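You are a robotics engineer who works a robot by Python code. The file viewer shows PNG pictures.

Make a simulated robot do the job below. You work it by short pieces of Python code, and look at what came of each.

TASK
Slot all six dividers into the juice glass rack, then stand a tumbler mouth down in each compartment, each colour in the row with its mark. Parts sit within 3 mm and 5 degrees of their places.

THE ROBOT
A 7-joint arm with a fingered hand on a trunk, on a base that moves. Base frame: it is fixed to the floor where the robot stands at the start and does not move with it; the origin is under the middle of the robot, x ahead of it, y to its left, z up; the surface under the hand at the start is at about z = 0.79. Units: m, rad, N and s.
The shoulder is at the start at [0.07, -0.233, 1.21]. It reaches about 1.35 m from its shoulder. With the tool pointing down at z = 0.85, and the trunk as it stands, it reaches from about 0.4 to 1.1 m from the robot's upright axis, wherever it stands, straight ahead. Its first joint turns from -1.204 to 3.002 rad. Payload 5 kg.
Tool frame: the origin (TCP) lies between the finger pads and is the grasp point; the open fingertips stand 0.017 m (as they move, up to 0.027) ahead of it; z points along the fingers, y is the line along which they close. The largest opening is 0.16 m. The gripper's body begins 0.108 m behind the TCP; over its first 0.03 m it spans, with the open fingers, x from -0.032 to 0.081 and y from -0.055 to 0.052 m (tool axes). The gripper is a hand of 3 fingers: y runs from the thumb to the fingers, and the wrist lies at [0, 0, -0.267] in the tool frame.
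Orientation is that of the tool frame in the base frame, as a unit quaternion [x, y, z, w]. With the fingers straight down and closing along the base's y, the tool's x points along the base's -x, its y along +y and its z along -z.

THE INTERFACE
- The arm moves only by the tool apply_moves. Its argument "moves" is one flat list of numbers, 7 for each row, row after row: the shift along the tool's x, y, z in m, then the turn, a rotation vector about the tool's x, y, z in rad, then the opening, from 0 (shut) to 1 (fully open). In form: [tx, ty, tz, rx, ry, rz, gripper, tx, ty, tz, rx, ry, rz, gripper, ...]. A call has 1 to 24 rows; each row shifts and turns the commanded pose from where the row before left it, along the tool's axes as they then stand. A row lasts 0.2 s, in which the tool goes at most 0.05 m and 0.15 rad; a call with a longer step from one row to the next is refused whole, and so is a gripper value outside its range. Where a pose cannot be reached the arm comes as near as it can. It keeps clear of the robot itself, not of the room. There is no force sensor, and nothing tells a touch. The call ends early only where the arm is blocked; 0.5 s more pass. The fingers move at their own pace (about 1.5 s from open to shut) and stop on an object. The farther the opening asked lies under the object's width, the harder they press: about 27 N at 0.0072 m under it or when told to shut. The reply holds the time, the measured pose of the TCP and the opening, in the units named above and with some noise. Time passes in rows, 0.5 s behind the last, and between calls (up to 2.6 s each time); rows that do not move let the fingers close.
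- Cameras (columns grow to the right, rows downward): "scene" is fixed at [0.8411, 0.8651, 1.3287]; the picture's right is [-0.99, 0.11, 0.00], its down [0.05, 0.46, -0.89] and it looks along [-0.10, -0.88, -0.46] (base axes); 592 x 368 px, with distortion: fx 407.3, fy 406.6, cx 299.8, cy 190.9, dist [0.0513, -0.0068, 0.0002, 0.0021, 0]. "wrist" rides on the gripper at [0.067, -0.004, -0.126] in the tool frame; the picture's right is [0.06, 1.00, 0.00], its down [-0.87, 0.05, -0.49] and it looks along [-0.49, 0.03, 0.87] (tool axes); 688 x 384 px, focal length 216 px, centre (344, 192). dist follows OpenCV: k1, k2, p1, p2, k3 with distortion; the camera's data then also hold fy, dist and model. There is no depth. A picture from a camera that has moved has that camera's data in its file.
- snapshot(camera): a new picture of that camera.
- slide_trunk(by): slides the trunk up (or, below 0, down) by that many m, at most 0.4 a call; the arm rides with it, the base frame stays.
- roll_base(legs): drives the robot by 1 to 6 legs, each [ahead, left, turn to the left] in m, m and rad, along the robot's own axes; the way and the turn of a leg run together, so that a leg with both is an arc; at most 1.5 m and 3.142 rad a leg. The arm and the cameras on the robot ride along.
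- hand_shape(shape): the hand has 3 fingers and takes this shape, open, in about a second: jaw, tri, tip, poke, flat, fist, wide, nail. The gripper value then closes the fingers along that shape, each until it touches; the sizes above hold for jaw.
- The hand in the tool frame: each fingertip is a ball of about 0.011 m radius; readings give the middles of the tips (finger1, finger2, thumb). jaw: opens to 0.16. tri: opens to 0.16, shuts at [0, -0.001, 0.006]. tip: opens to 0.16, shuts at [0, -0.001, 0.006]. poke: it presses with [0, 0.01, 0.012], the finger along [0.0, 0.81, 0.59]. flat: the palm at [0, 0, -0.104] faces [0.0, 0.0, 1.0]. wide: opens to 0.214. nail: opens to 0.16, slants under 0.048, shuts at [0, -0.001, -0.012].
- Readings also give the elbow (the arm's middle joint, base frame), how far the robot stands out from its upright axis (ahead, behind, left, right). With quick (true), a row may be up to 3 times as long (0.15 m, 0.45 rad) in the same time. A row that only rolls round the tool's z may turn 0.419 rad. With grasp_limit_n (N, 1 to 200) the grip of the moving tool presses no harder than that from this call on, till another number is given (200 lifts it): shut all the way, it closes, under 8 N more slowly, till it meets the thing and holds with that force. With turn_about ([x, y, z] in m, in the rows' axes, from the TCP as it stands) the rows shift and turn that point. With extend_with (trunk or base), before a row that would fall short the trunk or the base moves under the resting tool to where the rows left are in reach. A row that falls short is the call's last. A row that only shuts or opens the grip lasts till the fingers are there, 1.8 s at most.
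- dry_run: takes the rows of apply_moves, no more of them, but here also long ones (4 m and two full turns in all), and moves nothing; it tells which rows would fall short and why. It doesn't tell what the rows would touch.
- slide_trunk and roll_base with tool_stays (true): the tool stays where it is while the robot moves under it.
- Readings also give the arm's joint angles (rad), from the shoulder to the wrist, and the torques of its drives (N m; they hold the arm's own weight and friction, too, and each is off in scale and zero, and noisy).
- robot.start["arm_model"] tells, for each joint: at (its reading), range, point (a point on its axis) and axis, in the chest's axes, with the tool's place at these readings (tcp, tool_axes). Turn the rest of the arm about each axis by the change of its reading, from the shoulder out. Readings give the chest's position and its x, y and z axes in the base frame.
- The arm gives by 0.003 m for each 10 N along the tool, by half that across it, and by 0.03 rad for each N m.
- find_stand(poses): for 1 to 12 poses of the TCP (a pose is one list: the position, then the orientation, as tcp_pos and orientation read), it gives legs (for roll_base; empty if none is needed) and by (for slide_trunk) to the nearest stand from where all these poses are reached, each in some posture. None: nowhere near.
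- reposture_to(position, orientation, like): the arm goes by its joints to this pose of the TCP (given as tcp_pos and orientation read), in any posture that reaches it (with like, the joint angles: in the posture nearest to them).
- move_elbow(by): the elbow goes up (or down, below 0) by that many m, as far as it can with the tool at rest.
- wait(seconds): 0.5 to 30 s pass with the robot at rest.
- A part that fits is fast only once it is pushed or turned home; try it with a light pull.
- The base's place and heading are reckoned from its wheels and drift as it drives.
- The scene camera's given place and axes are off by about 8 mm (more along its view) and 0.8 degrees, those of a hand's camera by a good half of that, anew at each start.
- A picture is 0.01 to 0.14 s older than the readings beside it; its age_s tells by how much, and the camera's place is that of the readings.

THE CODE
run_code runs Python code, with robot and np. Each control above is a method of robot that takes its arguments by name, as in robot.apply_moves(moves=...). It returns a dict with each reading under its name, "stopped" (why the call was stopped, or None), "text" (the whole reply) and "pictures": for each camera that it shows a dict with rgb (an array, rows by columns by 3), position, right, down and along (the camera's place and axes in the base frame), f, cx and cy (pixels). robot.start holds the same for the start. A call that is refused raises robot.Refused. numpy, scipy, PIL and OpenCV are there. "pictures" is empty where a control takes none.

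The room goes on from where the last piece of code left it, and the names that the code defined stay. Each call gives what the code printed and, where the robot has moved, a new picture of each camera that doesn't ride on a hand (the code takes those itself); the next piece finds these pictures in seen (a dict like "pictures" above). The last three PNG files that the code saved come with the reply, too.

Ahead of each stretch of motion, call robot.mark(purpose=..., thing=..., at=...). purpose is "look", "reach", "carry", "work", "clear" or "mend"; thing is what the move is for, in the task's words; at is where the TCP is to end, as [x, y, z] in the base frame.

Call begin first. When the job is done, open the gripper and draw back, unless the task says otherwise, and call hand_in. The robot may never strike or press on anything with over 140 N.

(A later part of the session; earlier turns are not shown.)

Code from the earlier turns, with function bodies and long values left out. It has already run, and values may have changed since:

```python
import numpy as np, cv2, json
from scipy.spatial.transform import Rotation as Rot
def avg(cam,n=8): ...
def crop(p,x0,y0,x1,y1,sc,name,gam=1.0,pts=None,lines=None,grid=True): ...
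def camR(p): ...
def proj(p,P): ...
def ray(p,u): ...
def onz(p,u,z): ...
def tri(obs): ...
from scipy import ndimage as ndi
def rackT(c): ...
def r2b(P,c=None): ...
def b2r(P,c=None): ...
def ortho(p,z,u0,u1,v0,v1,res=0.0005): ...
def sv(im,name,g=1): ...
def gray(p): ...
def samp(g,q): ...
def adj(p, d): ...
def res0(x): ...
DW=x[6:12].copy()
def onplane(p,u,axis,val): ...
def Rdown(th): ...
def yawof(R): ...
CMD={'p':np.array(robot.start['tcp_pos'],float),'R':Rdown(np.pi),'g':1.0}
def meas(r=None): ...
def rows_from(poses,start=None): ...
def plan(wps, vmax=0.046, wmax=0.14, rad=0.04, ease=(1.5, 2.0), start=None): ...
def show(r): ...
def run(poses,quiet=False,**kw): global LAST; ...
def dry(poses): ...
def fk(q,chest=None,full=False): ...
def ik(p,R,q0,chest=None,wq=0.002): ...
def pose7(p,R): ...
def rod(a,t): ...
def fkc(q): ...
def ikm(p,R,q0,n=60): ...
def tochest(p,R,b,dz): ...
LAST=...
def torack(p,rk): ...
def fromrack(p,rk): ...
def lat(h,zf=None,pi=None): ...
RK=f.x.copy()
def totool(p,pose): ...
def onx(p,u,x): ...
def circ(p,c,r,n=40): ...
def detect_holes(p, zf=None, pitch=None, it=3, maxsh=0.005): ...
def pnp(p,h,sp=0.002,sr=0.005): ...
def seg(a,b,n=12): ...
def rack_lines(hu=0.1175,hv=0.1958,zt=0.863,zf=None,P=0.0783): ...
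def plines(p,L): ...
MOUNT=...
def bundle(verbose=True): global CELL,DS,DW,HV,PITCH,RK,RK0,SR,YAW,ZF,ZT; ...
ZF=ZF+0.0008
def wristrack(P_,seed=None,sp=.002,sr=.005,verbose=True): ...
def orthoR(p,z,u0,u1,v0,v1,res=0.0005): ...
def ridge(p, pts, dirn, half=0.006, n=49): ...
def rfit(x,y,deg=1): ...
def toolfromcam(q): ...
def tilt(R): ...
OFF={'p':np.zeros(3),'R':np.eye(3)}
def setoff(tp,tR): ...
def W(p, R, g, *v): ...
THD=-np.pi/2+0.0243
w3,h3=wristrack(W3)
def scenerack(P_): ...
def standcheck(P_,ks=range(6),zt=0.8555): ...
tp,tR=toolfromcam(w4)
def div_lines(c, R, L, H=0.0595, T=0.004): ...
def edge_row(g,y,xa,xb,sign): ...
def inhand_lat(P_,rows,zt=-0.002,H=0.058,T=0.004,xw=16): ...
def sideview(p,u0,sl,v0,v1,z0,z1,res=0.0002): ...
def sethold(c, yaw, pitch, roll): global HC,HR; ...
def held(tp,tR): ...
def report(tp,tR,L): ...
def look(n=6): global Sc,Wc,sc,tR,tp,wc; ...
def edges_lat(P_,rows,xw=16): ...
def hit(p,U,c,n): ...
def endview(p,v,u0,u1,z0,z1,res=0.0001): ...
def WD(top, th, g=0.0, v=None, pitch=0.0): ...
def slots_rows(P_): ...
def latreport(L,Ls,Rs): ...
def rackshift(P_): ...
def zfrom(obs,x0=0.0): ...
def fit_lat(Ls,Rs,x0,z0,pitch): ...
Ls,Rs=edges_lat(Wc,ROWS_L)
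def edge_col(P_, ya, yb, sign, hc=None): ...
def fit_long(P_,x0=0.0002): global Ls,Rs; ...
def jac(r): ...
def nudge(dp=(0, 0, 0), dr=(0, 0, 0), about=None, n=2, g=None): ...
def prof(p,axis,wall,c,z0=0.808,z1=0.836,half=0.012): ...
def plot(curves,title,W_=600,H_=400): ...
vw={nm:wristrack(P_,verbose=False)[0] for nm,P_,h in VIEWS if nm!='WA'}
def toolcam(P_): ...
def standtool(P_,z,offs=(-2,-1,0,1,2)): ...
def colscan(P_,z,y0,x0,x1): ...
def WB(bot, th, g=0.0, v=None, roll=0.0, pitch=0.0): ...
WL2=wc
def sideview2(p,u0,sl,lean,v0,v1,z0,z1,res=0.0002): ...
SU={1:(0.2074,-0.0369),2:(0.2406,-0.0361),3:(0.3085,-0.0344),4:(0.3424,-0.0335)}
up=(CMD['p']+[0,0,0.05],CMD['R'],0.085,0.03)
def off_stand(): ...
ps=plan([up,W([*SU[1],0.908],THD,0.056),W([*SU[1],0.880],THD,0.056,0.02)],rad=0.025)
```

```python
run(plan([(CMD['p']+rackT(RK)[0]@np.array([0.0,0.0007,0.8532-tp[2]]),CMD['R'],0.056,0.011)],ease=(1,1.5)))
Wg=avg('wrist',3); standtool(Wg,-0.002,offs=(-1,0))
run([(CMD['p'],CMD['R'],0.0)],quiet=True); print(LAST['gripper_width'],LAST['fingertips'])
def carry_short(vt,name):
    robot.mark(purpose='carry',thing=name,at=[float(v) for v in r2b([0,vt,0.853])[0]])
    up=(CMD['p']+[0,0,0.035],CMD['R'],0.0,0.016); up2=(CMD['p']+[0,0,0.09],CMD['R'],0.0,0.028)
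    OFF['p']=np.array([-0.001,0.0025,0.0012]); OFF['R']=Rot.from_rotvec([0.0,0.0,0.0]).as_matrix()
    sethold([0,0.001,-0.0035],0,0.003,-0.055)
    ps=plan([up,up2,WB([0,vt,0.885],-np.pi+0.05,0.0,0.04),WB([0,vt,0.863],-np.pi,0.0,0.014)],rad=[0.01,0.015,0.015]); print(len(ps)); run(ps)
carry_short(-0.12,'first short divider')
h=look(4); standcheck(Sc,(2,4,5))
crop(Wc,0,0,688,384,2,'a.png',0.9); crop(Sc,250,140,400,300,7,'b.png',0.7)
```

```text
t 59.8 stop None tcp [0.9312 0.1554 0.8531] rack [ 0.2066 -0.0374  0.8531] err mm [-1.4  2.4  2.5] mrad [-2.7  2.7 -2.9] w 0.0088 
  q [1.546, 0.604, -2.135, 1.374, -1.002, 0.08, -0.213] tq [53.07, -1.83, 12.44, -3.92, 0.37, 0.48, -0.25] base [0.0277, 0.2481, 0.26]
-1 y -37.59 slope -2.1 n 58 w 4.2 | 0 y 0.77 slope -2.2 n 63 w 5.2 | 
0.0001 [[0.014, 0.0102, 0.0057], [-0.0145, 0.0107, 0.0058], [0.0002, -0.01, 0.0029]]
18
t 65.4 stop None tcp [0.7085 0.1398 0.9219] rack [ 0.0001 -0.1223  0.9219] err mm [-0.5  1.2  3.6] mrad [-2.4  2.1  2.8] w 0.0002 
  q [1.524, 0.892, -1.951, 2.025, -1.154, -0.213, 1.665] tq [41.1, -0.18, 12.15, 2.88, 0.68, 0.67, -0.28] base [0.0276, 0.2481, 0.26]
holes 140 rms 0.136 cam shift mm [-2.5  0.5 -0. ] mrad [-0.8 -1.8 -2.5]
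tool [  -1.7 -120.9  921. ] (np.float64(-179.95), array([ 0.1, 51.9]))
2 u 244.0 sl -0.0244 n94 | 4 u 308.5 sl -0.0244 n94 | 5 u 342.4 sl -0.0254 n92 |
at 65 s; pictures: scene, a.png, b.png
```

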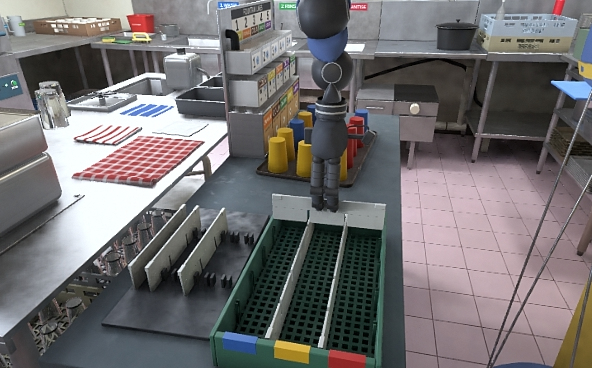

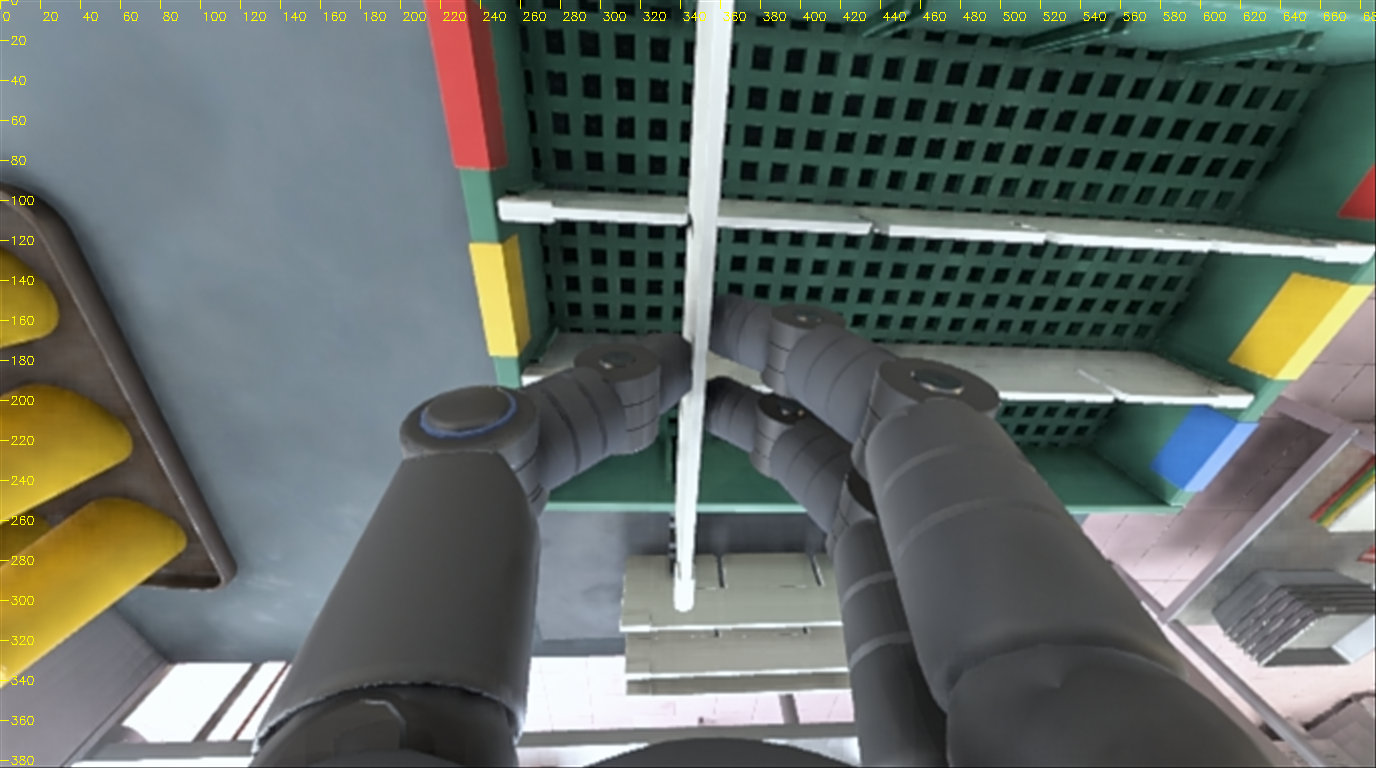

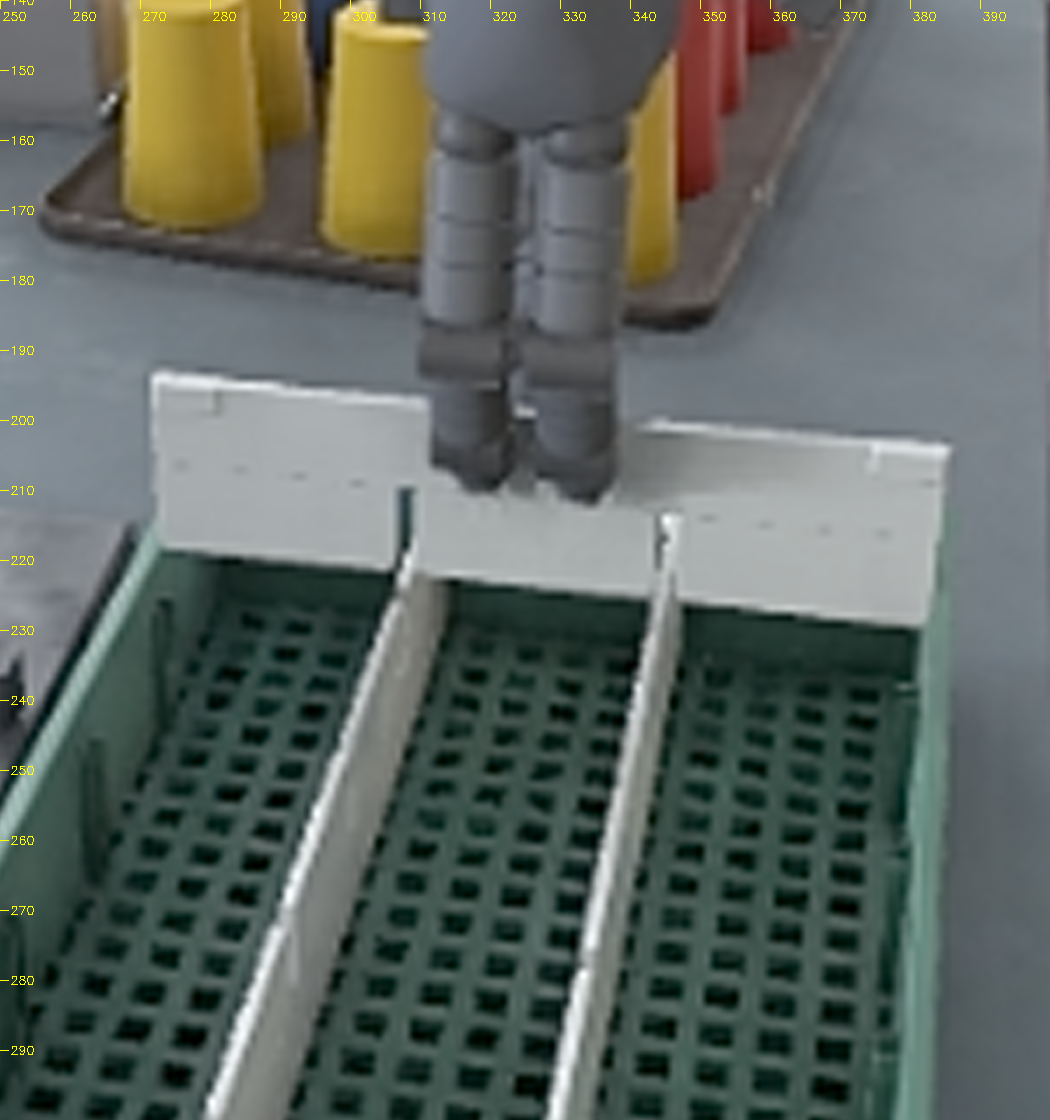

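```python
def scan(p,c,d,half,sign,ch=0):
    o=np.arange(-half,half,0.0001); q=proj(p,c+np.outer(o,d)); v=ndi.map_coordinates(p['rgb'][...,ch].astype(float),[q[:,1],q[:,0]],order=3)
    g=np.gradient(ndi.gaussian_filter1d(v,6))*sign; k=g.argmax(); return o[k],g[k]*10
ROWS_S=list(range(5,150,2))+list(range(210,250,2))
def fit_short(depths=(0.012,0.052),bottom=True,verbose=True,x0=None):
    global Ls,Rs
    Ls,Rs=edges_lat(Wc,ROWS_S); fit_lat(Ls,Rs,HC[0],HC[2],HR[2,0])
    for it in range(2):
        c,R=held(tp,tR); ex,ey,ez=R.T
        # ends: the +u end shows its near face's corner or far corner, whichever stands out
        camx=(sc['position']-c)@ex
        E=[]
        for sg in (1,-1):
            yy=0.002 if sg*camx<0.119 else -0.002
            e=[scan(sc,c+sg*0.119*ex+yy*ey+d*ez,sg*ex,0.005,-1) for d in np.linspace(*depths,20)]
            E.append(np.median([a for a,b in e if b>4]))
        dx=(E[0]-E[1])/2
        xs=np.r_[np.linspace(-0.095,-0.05,15),np.linspace(0.05,0.095,15)]
        t=np.array([scan(sc,c+x_*ex-0.002*ey,ez,0.006,1) for x_ in xs]); ct,_,_=rfit(xs,np.where(t[:,1]>4,t[:,0],np.nan))
        if bottom:
            b=np.array([scan(sc,c+x_*ex+0.002*ey+0.06*ez,ez,0.005,-1) for x_ in xs]); cb,_,_=rfit(xs,np.where(b[:,1]>4,b[:,0],np.nan))
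        else: cb=ct+[0,0.0008]
        cc=(ct+cb)/2
        if it==1 and verbose: print('ends out',np.array(E)*1e3,'top',ct*1e3,'bottom',cb*1e3)
        import io,contextlib
        with contextlib.redirect_stdout(io.StringIO() if it==0 else __import__('sys').stdout):
            fit_lat(Ls,Rs,HC[0]+dx if x0 is None else x0,HC[2]+cc[1],HR[2,0]+cc[0])
    e=edge_col(Wc,290,320,-1); m=adj(MOUNT,DW); Q=hit(m,[e[0]],HC,HR[:,2])[0]; print('wrist end row',round(e[0][1],1),'x of end',round((Q-HC)@HR[:,0]*1e3,1))
    report(tp,tR,.238); return latreport(.238,Ls,Rs)
fit_short()
c,R=held(tp,tR); crop(Sc,260,180,395,240,10,'b.png',0.7,lines=plines(sc,div_lines(c,R,.238,.06)))
sv(orthoR(wc,0.856,-.135,.135,-.215,.215,.0003),'a.png',.8)
for p_,nm in ((WL2,'WL2'),(vw['W5'],'W5'),(vw['W6'],'W6')):
    print(nm,[ (round(np.median([scan(p_,np.array([e*0.12,v_,ZF]),np.array([e,0,0.]),0.003,1,1)[0] for v_ in (-0.056,-0.024,-0.008,0.008)])*1e3,2)) for e in (-1,1)])
```

```text
hold [ 0.    1.82 -3.5 ] yaw -0.0091 pitch 0.003 roll -0.0637 slopes -0.0096 -0.0087
ends out [-0.3  0.1] top [-0.4173 -0.1033] bottom [1.1621 0.2633]
hold [-0.45  1.72 -5.12] yaw -0.0094 pitch -0.0047 roll -0.0621 slopes -0.0101 -0.0087
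wrist end row 314.6 x of end -134.1
top mid [  -1.3 -119.4  926.2] bottom ends [-120.5 -121.3  866.7] [ 117.5 -118.8  865.7] (np.float64(-179.4), array([ -3.9, -10.1]))
bottom centre line (-end, mid, +end) [-121.2  -120.03 -118.87] 89 0.2
top centre line (-end, mid, +end) [-120.76 -119.43 -118.09] 90 0.08
WL2 [np.float64(1.2), np.float64(-1.55)]
W5 [np.float64(-1.55), np.float64(-2.3)]
W6 [np.float64(-2.0), np.float64(-0.3)]
at 65 s; pictures: b.png, a.png
```

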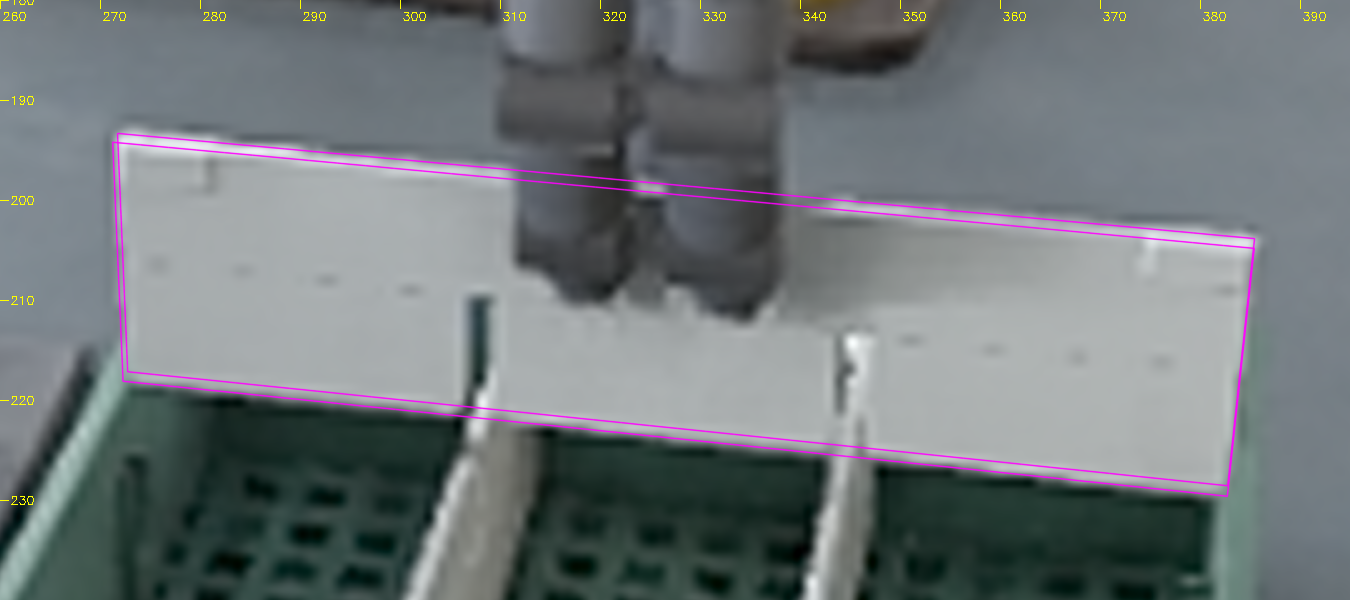

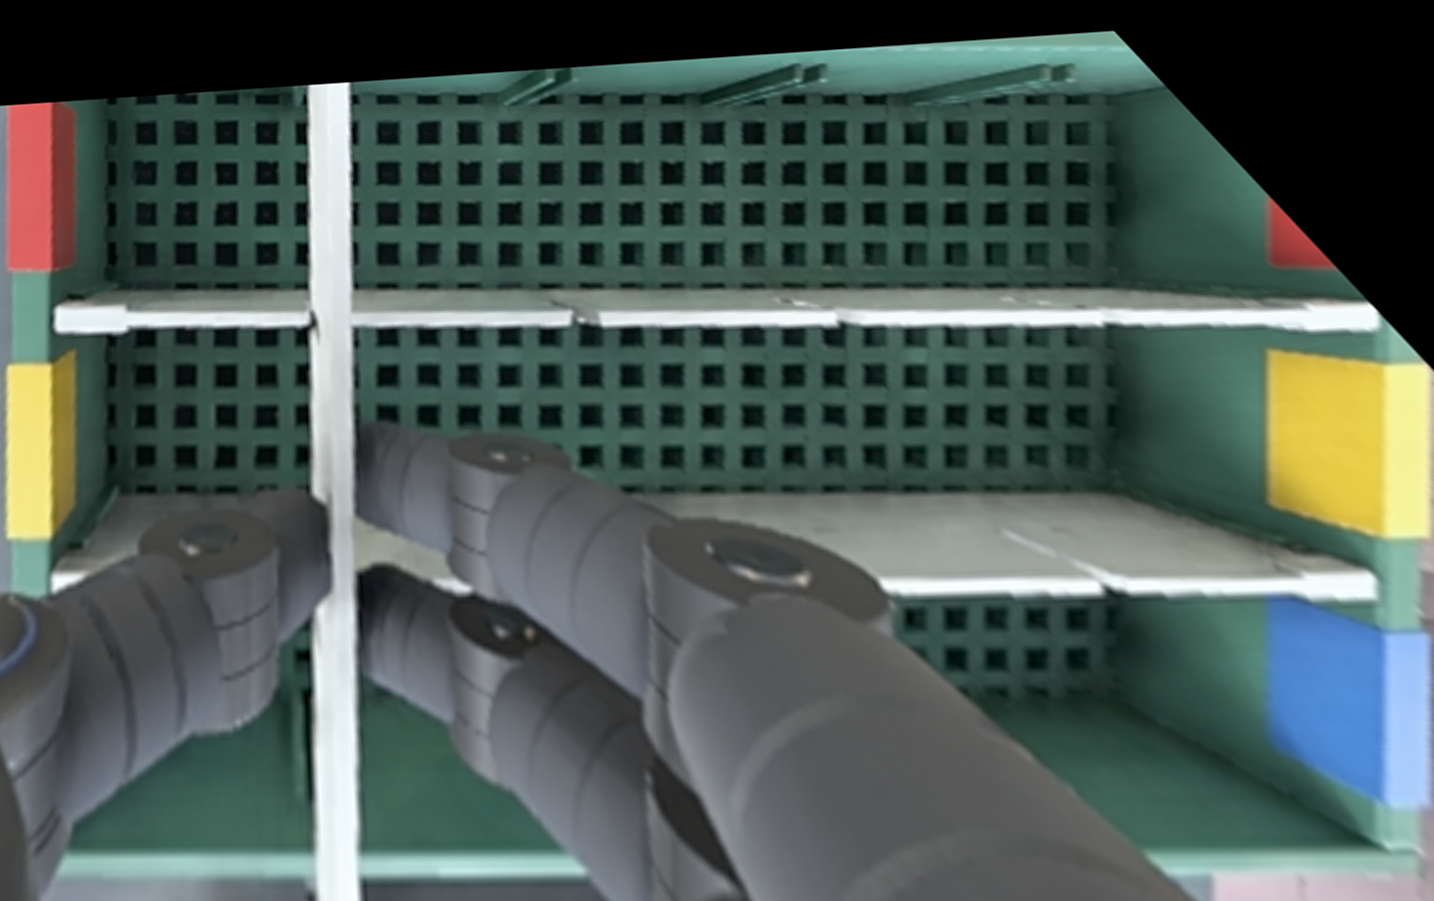

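```python
setoff(tp,tR)
ps=plan([WB([0.0,-0.1199,0.862],-np.pi,0.0,0.003),WB([0.0,-0.1199,0.846],-np.pi,0.0,0.005)],ease=(.5,1.5),rad=0.001); print(len(ps)); run(ps)
h=look(4); fit_short(depths=(0.012,0.036),bottom=False)
c,R=held(tp,tR); crop(Sc,260,185,395,250,10,'b.png',0.7,lines=plines(sc,div_lines(c,R,.238,.06))); crop(Wc,280,200,420,320,7,'a.png',0.9)
```

```text
OFF mm [-2.7  2.4  2.7] mrad [-3.  -3.1  0.7]
6
t 67.0 stop None tcp [0.7093 0.1404 0.9006] rack [ 0.0007 -0.1215  0.9006] err mm [-0.8  2.6  2.6] mrad [-2.1 -0.2  4.9] w 0.0002 
  q [1.489, 0.894, -1.953, 2.007, -1.119, -0.244, 1.646] tq [40.29, -0.71, 11.95, 2.74, 0.52, 0.37, -0.19] base [0.0276, 0.2481, 0.26]
holes 136 rms 0.132 cam shift mm [-0.8  0.4  0.2] mrad [-2.9 -2.5 -1.5]
tool [  -0.8 -122.   899.9] (np.float64(179.59), array([ 5.4, 62.7]))
hold [-0.45  1.76 -5.12] yaw -0.0084 pitch -0.0047 roll -0.0625 slopes -0.009 -0.0077
ends out [0.05 0.  ] top [ 0.0085 -0.3888] bottom [0.0085 0.4112]
hold [-0.45  1.75 -5.25] yaw -0.0084 pitch -0.0051 roll -0.0624 slopes -0.009 -0.0077
wrist end row 305.5 x of end -119.9
top mid [  -0.4 -120.6  905.3] bottom ends [-119.4 -120.7  845.2] [ 118.6 -120.4  845.3] (np.float64(-179.92), array([0.5, 0.5]))
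bottom centre line (-end, mid, +end) [-120.61 -120.52 -120.43] 87 0.11
top centre line (-end, mid, +end) [-120.8  -120.55 -120.3 ] 93 0.08
at 67 s; pictures: scene, b.png, a.png
```

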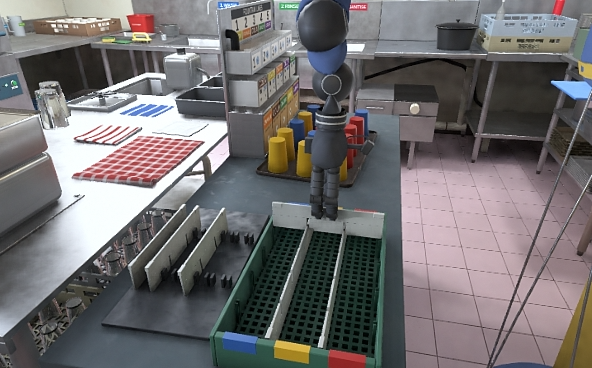

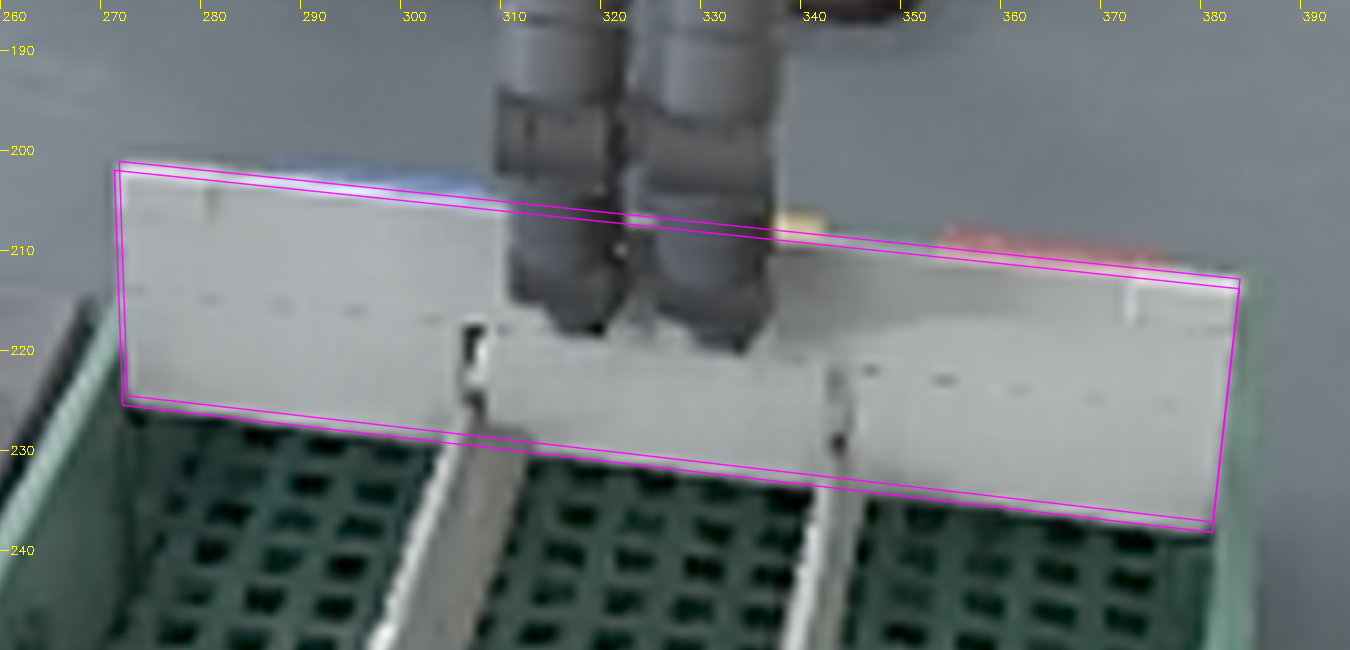

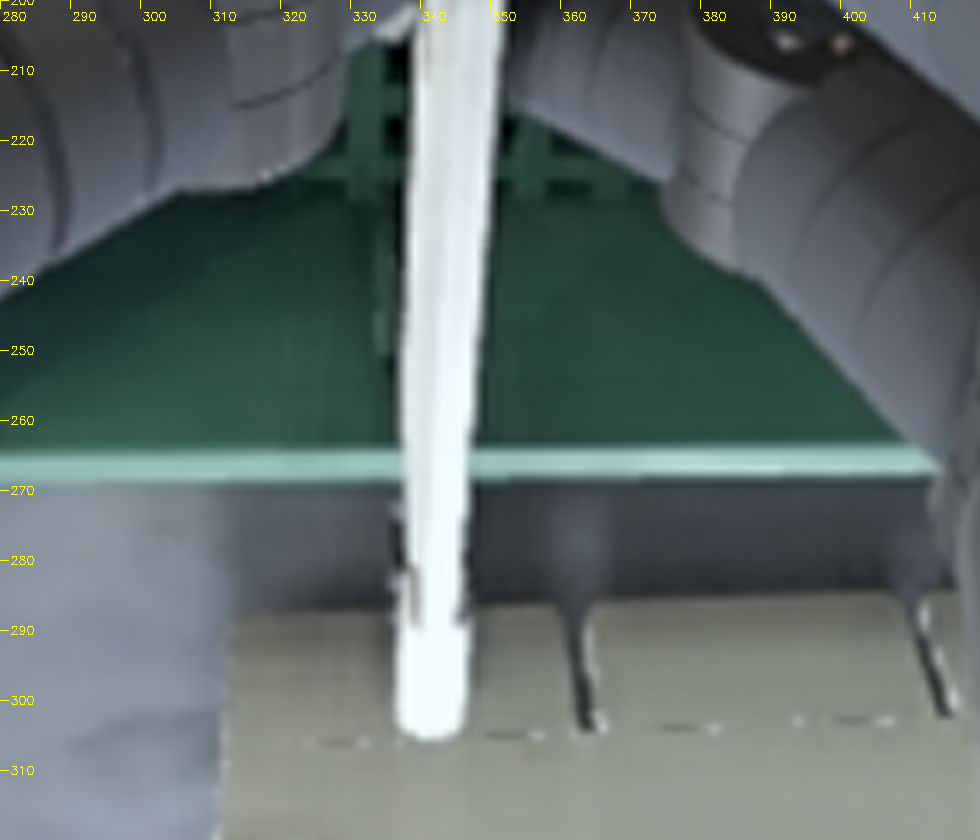

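```python
ps=nudge([0.0002,0.0005,-0.001],n=1); ps+=[(ps[-1][0]+[0,0,-0.003*k],ps[-1][1],0.0) for k in (1,2,3)]; run(ps)
h=look(4); fit_short(depths=(0.012,0.03),bottom=False,x0=HC[0])
c,R=held(tp,tR); crop(Sc,260,185,395,250,10,'b.png',0.7,lines=plines(sc,div_lines(c,R,.238,.06)))
```

```text
t 68.1 stop None tcp [0.7096 0.1388 0.8896] rack [ 0.0015 -0.1229  0.8896] err mm [-0.8  0.6  1.6] mrad [-2.1 -0.3  6.9] w 0.0001 
  q [1.473, 0.888, -1.955, 1.993, -1.108, -0.251, 1.635] tq [40.67, 0.98, 12.75, 2.37, 0.59, 0.27, -0.24] base [0.0276, 0.2481, 0.26]
holes 133 rms 0.153 cam shift mm [-0.8 -0.5 -0.2] mrad [-2.2 -1.6 -2.8]
tool [   0.5 -121.4  889.7] (np.float64(179.58), array([ 5.2, 62.2]))
hold [-0.45  1.8  -5.25] yaw -0.0096 pitch -0.0051 roll -0.0671 slopes -0.0104 -0.0088
ends out [-0.45 -0.8 ] top [-0.3334 -0.42  ] bottom [-0.3334  0.38  ]
hold [-0.45  1.82 -4.94] yaw -0.0094 pitch -0.0017 roll -0.0673 slopes -0.0101 -0.0088
wrist end row 305.6 x of end -119.9
top mid [   1.  -119.9  894.7] bottom ends [-117.8 -120.5  834.3] [ 120.2 -119.9  835.1] (np.float64(-179.87), array([ 3.6, -5. ]))
bottom centre line (-end, mid, +end) [-120.4  -120.21 -120.03] 87 0.16
top centre line (-end, mid, +end) [-120.26 -119.91 -119.56] 93 0.09
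at 68 s; pictures: scene, b.png
```

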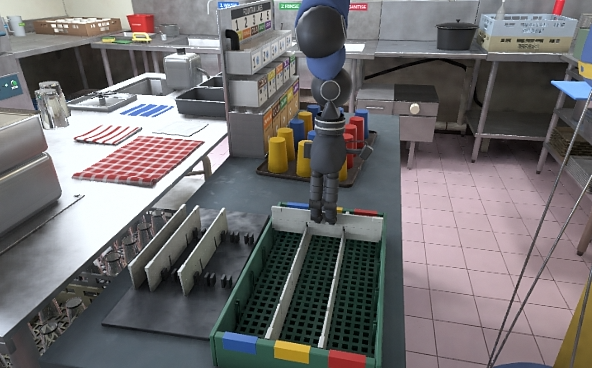

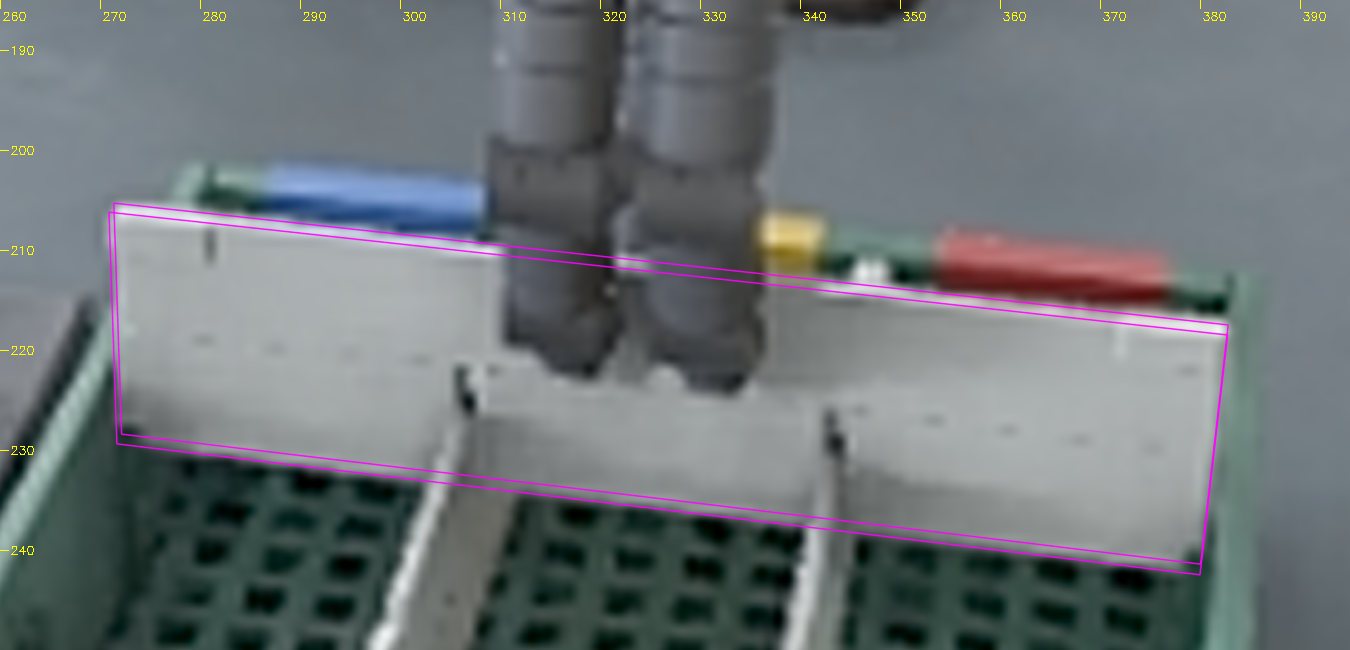

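```python
def press_short(vt,name):
    robot.mark(purpose='work',thing=name,at=[float(v) for v in r2b([0,vt,0.851])[0]])
    setoff(tp,tR); zt=held(tp,tR)[0][2]
    ps=plan([WD([0.0,vt,zt-0.005],-np.pi,0.0,0.005),WD([0.0,vt,0.852],-np.pi,0.0,0.008)],ease=(.5,2.5),rad=0.001); print(len(ps)); run(ps)
def seated():
    # height of the top edge, from the end's row in the wrist picture
    h=look(4); e=edge_col(Wc,292,312,-1); m=adj(MOUNT,DW); d=ray(m,e[0])[0]; o_=m['position']; Q=o_+d*(HC[0]-0.1199-o_[0])/d[0]
    print('end row',round(e[0][1],1),'z in tool',round(Q[2]*1e3,1),'top of +u end',round((tp+tR@Q)[2]*1e3,1)); report(tp,tR,.238)
    c,R=held(tp,tR); crop(Sc,230,190,395,368,6,'b.png',0.7)
press_short(-0.120,'first short divider'); seated()
```

```text
OFF mm [-1.9  1.8  1.6] mrad [-2.8 -3.8  3.1]
8
t 69.9 stop None tcp [0.7088 0.1399 0.8524] rack [ 0.0004 -0.1221  0.8524] err mm [-0.7  1.4  7.1] mrad [ 2.2 -1.5 -0.6] w 0.0002 
  q [1.433, 0.876, -1.983, 1.953, -1.042, -0.276, 1.604] tq [34.6, 0.43, 8.49, 2.64, 0.47, 0.89, -0.3] base [0.0277, 0.2481, 0.26]
holes 99 rms 0.132 cam shift mm [-1.6 -0.1  0. ] mrad [-2.3 -1.4 -2.5]
tool [  -1.  -121.6  850.6] (np.float64(179.19), array([ 3.2, 70.9]))
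end row 305.5 z in tool -4.6 top of +u end 855.7
top mid [  -0.6 -120.1  855.7] bottom ends [-119.5 -119.4  795.5] [ 118.5 -120.4  795.8] (np.float64(179.74), array([1.2, 3.8]))
at 70 s; pictures: scene, b.png
```

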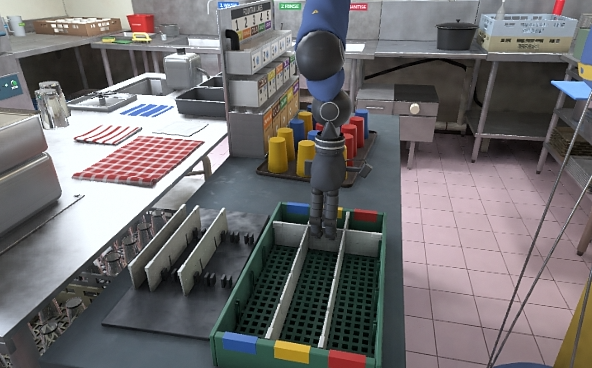

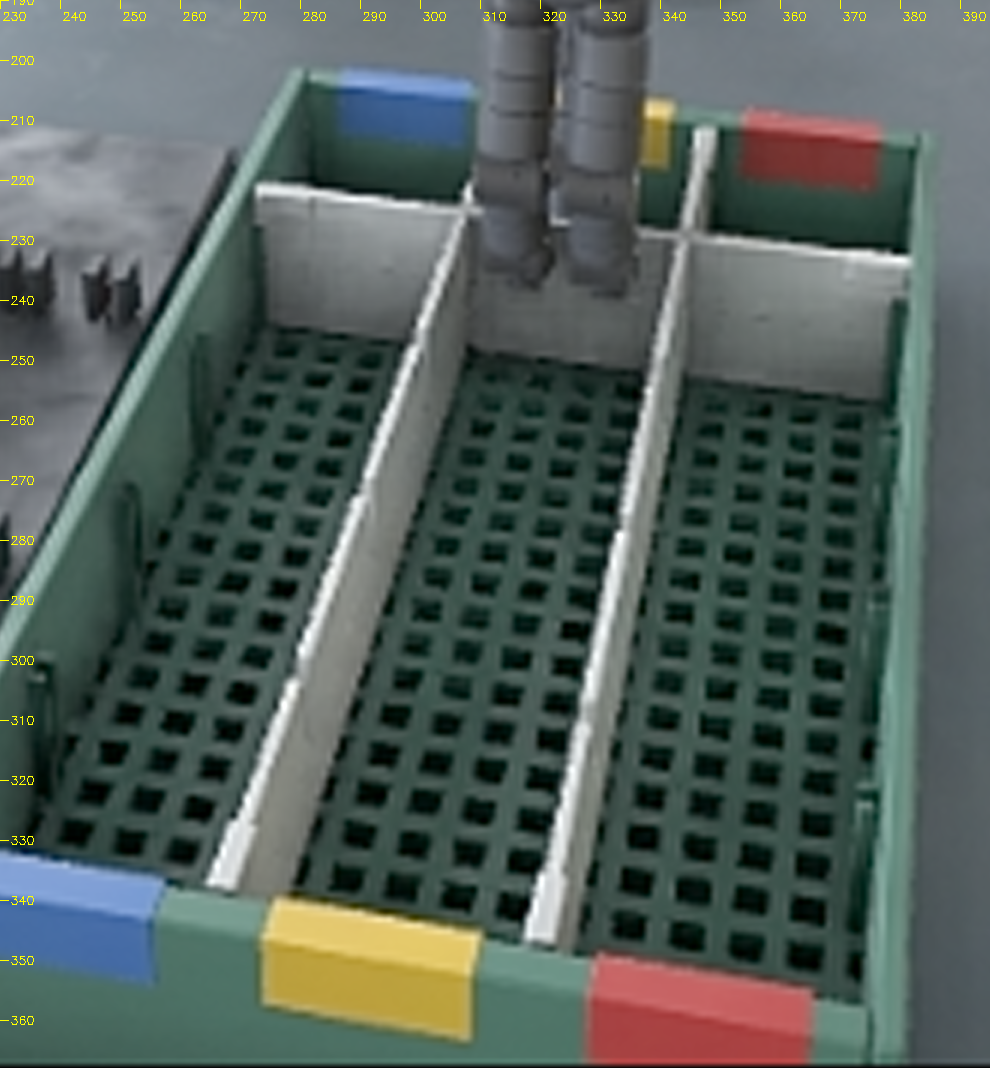

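```python
def release(name,g):
    robot.mark(purpose='clear',thing=name,at=[float(v) for v in CMD['p']+[0,0,0.05]])
    run(nudge([0,0,0.002],n=1)+[(CMD['p']+[0,0,0.002],CMD['R'],g)],quiet=True)
def fetch_short(u,v,z,g,name):
    robot.mark(purpose='reach',thing=name,at=[float(v_) for v_ in r2b([u,v,z])[0]])
    up=(CMD['p']+[0,0,0.055],CMD['R'],CMD['g'],0.03); off_stand()
    ps=plan([up,W([u,v,0.912],THD-0.06,g),W([u,v,0.885],THD,g,0.02),W([u,v,z],THD,g,0.012)],rad=[0.025,0.02,0.005]); print(len(ps)); run(ps)
release('first short divider',0.105)
fetch_short(0.2418,-0.0361,0.8528,0.105,'second short divider')
Wg=avg('wrist',3); o=standtool(Wg,-0.003,offs=(0,)); print(colscan(Wg,-0.003,o[0][1],-0.135,-0.105)); crop(Wg,200,0,500,384,3,'c.png',0.9)
assert abs(o[0][1])<0.005
run([(CMD['p'],CMD['R'],0.0)],quiet=True); print(LAST['gripper_width'],LAST['fingertips'])
def carry_short(vt,name):
    robot.mark(purpose='carry',thing=name,at=[float(v) for v in r2b([0,vt,0.853])[0]])
    up=(CMD['p']+[0,0,0.035],CMD['R'],0.0,0.016); up2=(CMD['p']+[0,0,0.09],CMD['R'],0.0,0.028)
    OFF['p']=np.array([-0.002,0.0022,0.002]); OFF['R']=Rot.from_rotvec([-0.003,-0.003,0.001]).as_matrix()
    sethold([-0.0003,0.0015,-0.005],-0.004,0.0,-0.06)
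    ps=plan([up,up2,WB([0,vt,0.885],-np.pi+0.05,0.0,0.04),WB([0,vt,0.862],-np.pi,0.0,0.014)],rad=[0.01,0.015,0.015]); print(len(ps)); run(ps)
carry_short(-0.04,'second short divider')
h=look(4); fit_short()
c,R=held(tp,tR); crop(Sc,250,190,395,270,9,'b.png',0.7,lines=plines(sc,div_lines(c,R,.238,.06))); crop(Wc,0,0,688,384,2,'a.png',0.9)
```

```text
18
t 75.4 stop None tcp [0.9649 0.1437 0.852 ] rack [ 0.2423 -0.0379  0.852 ] err mm [-0.4  1.4  1.6] mrad [0.1 2.2 1.1] w 0.016 
  q [1.56, 0.572, -2.183, 1.281, -0.972, 0.152, -0.258] tq [56.46, -1.36, 9.78, -5.48, 0.36, 0.35, -0.05] base [0.0277, 0.2481, 0.26]
0 y -1.49 slope 0.8 n 62 w 4.5 | 
rise at -122.0 (4.4), fall at -119.2 (-0.4)
0.0 [[0.0151, 0.011, 0.0061], [-0.0159, 0.0112, 0.0064], [-0.0011, -0.0089, 0.004]]
18
t 80.7 stop None tcp [0.7338 0.2166 0.9176] rack [-0.     -0.0415  0.9176] err mm [-1.   2.4  2.7] mrad [-1.4  7.4 -2.1] w 0.0003 
  q [1.51, 0.752, -1.923, 1.925, -1.155, -0.182, 1.723] tq [45.3, -1.64, 13.33, 2.31, 0.27, 0.24, -0.13] base [0.0276, 0.2481, 0.26]
holes 102 rms 0.14 cam shift mm [-1.7 -0.3  0.8] mrad [-1.1 -3.3 -3.7]
tool [ -0.7 -40.9 916.8] (np.float64(179.57), array([-4.4, 58.6]))
hold [-0.3   3.17 -5.  ] yaw 0.0039 pitch 0.0 roll -0.0684 slopes 0.0031 0.0046
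ends out [-0.05  0.55] top [ 1.9097 -0.0553] bottom [-0.0671  0.18  ]
hold [-1.5   3.12 -5.66] yaw 0.0035 pitch -0.0079 roll -0.0678 slopes 0.0024 0.0045
wrist end row 306.1 x of end -119.6
top mid [  0.9 -38.1 922.6] bottom ends [-118.9  -37.4  864.1] [119.1 -39.9 861. ] (np.float64(179.4), array([-13. ,  -9.1]))
bottom centre line (-end, mid, +end) [-37.3  -38.67 -40.05] 90 0.16
top centre line (-end, mid, +end) [-37.   -38.13 -39.26] 93 0.07
at 81 s; pictures: scene, c.png, b.png, a.png
```

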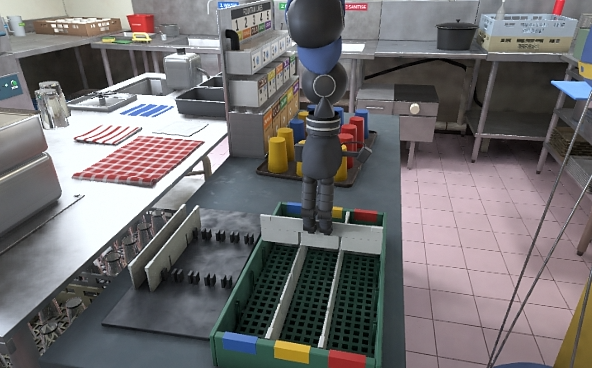

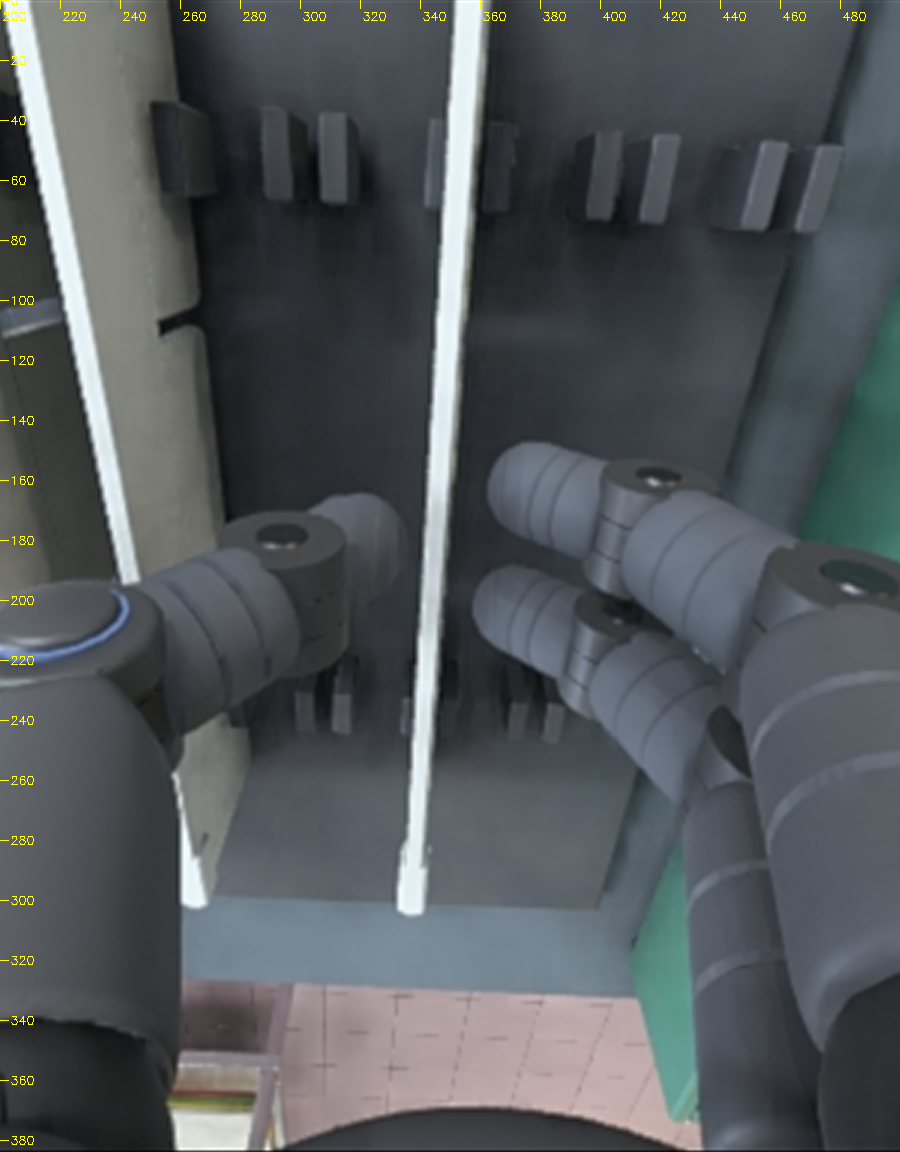

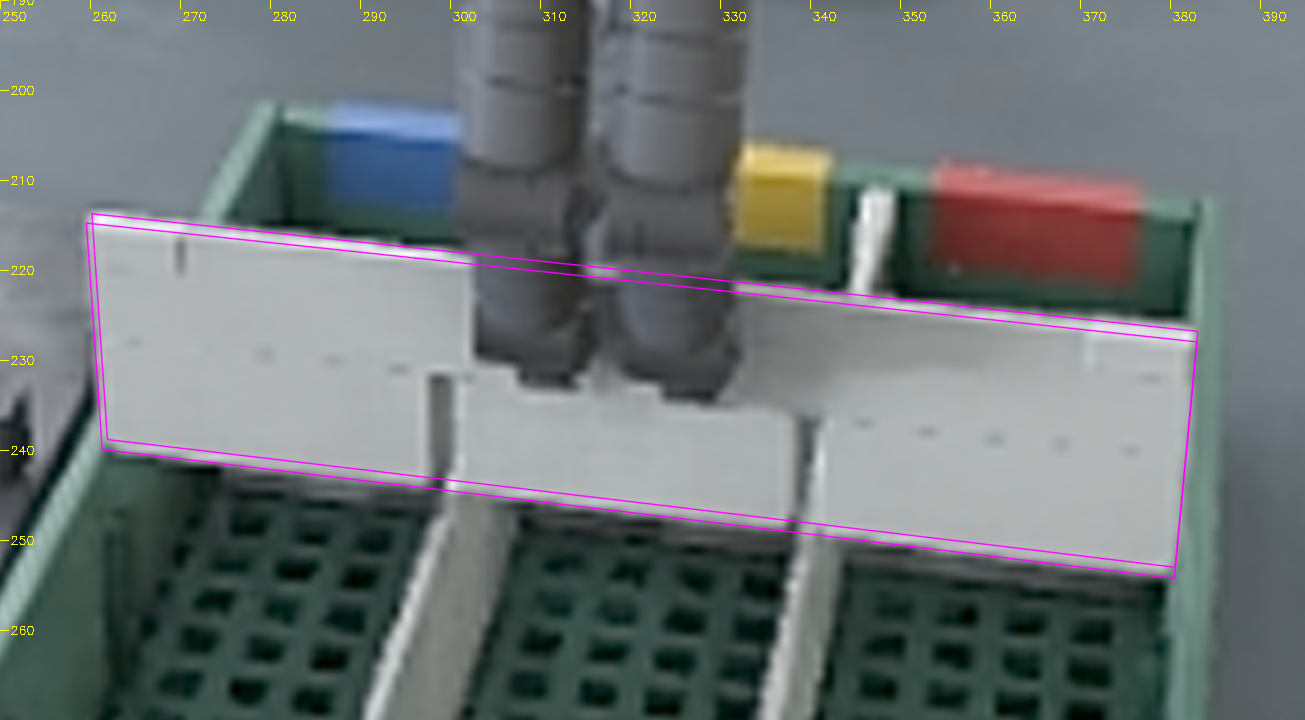

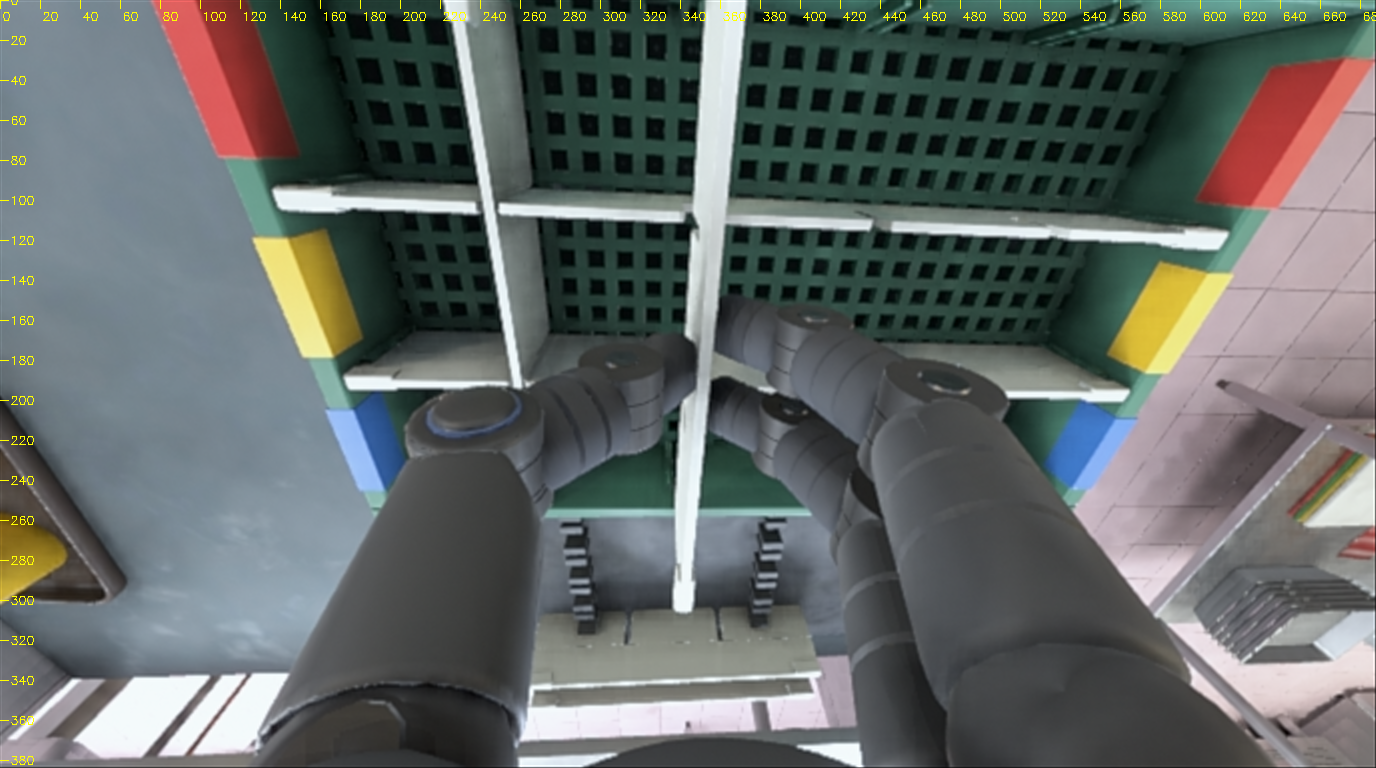

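```python
def slotcheck():
    c,R=held(tp,tR); ex,ey,ez=R.T; out=[]
    for sg in (1,-1):
        a=np.median([scan(sc,c+sg*0.04*ex+d*ez,ex,0.006,-1)[0] for d in np.linspace(0.034,0.042,8)]); b=np.median([scan(sc,c+sg*0.04*ex+d*ez,ex,0.006,1)[0] for d in np.linspace(0.034,0.042,8)])
        out.append(np.round([a*1e3,b*1e3,(a+b)*500],2))
    print('slots (edges, middle) in x',out)
    for u in (-0.04,0.04):
        vs=np.r_[np.arange(0.13,0.17,0.002),np.arange(0.05,0.11,0.002),np.arange(-0.01,0.03,0.002)]; r=ridge(sc,np.c_[np.full(len(vs),u),vs,np.full(len(vs),0.856)],[1,0,0],0.007); print('long',u,np.nanmedian(r[:,0])*1e3,np.nanmedian(r[:,1])*1e3)
slotcheck()
def lower_short(vt,du=0.0):
    setoff(tp,tR); zb=(held(tp,tR)[0]+0.06*held(tp,tR)[1][:,2])[2]
    ps=plan([WB([du,vt-0.0002,min(zb-0.001,0.862)],-np.pi,0.0,0.003),WB([du,vt-0.0002,0.8468],-np.pi,0.0,0.005)],ease=(.5,1.5),rad=0.001,wmax=0.012); print(len(ps)); run(ps)
    h=look(4); x0=HC[0]; r=fit_short(depths=(0.012,0.036),bottom=False,x0=x0)
    c,R=held(tp,tR); q=proj(sc,c)[0]; crop(Sc,q[0]-85,q[1]-25,q[0]+85,q[1]+55,8,'b.png',0.7,lines=plines(sc,div_lines(c,R,.238,.06))); return r
```

```text
slots (edges, middle) in x [array([-2.15,  1.6 , -0.27]), array([-3.5,  2.3, -0.6])]
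long -0.04 0.024337252526382545 3.9359308782952964
long 0.04 0.06684507245891382 3.5550857380197196
at 81 s; pictures: none, as the robot has not moved
```

```python
HC[0]=-0.0017
lower_short(-0.04)
```

```text
OFF mm [-2.4  2.5  1.8] mrad [-4.4  1.6 -2.5]
6
t 82.2 stop None tcp [0.7323 0.214  0.9008] rack [-0.0006 -0.0444  0.9008] err mm [-1.   1.4  1.7] mrad [-3.5  1.3  5. ] w 0.0009 
  q [1.487, 0.756, -1.929, 1.925, -1.131, -0.222, 1.696] tq [46.18, -0.56, 14.3, 0.83, 0.53, 0.29, -0.25] base [0.0276, 0.2481, 0.26]
holes 99 rms 0.152 cam shift mm [-1.4  0.7  0.2] mrad [-2.1 -4.2 -2.4]
tool [ -1.5 -43.5 900.6] (np.float64(-179.54), array([11.9, 69.5]))
hold [-1.7   2.97 -5.66] yaw 0.004 pitch -0.0079 roll -0.0672 slopes 0.0029 0.0051
ends out [0.4  0.15] top [-0.0843 -0.33  ] bottom [-0.0843  0.47  ]
hold [-1.7   2.92 -6.28] yaw 0.0041 pitch -0.0072 roll -0.0664 slopes 0.003 0.0051
wrist end row 306.8 x of end -119.4
top mid [  0.1 -41.  907.1] bottom ends [-118.6  -41.3  846.5] [119.4 -40.3 847.7] (np.float64(-179.75), array([5. , 3.2]))
bottom centre line (-end, mid, +end) [-41.2  -40.81 -40.42] 88 0.18
top centre line (-end, mid, +end) [-41.66 -41.01 -40.36] 93 0.09
at 82 s; pictures: scene, b.png
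```

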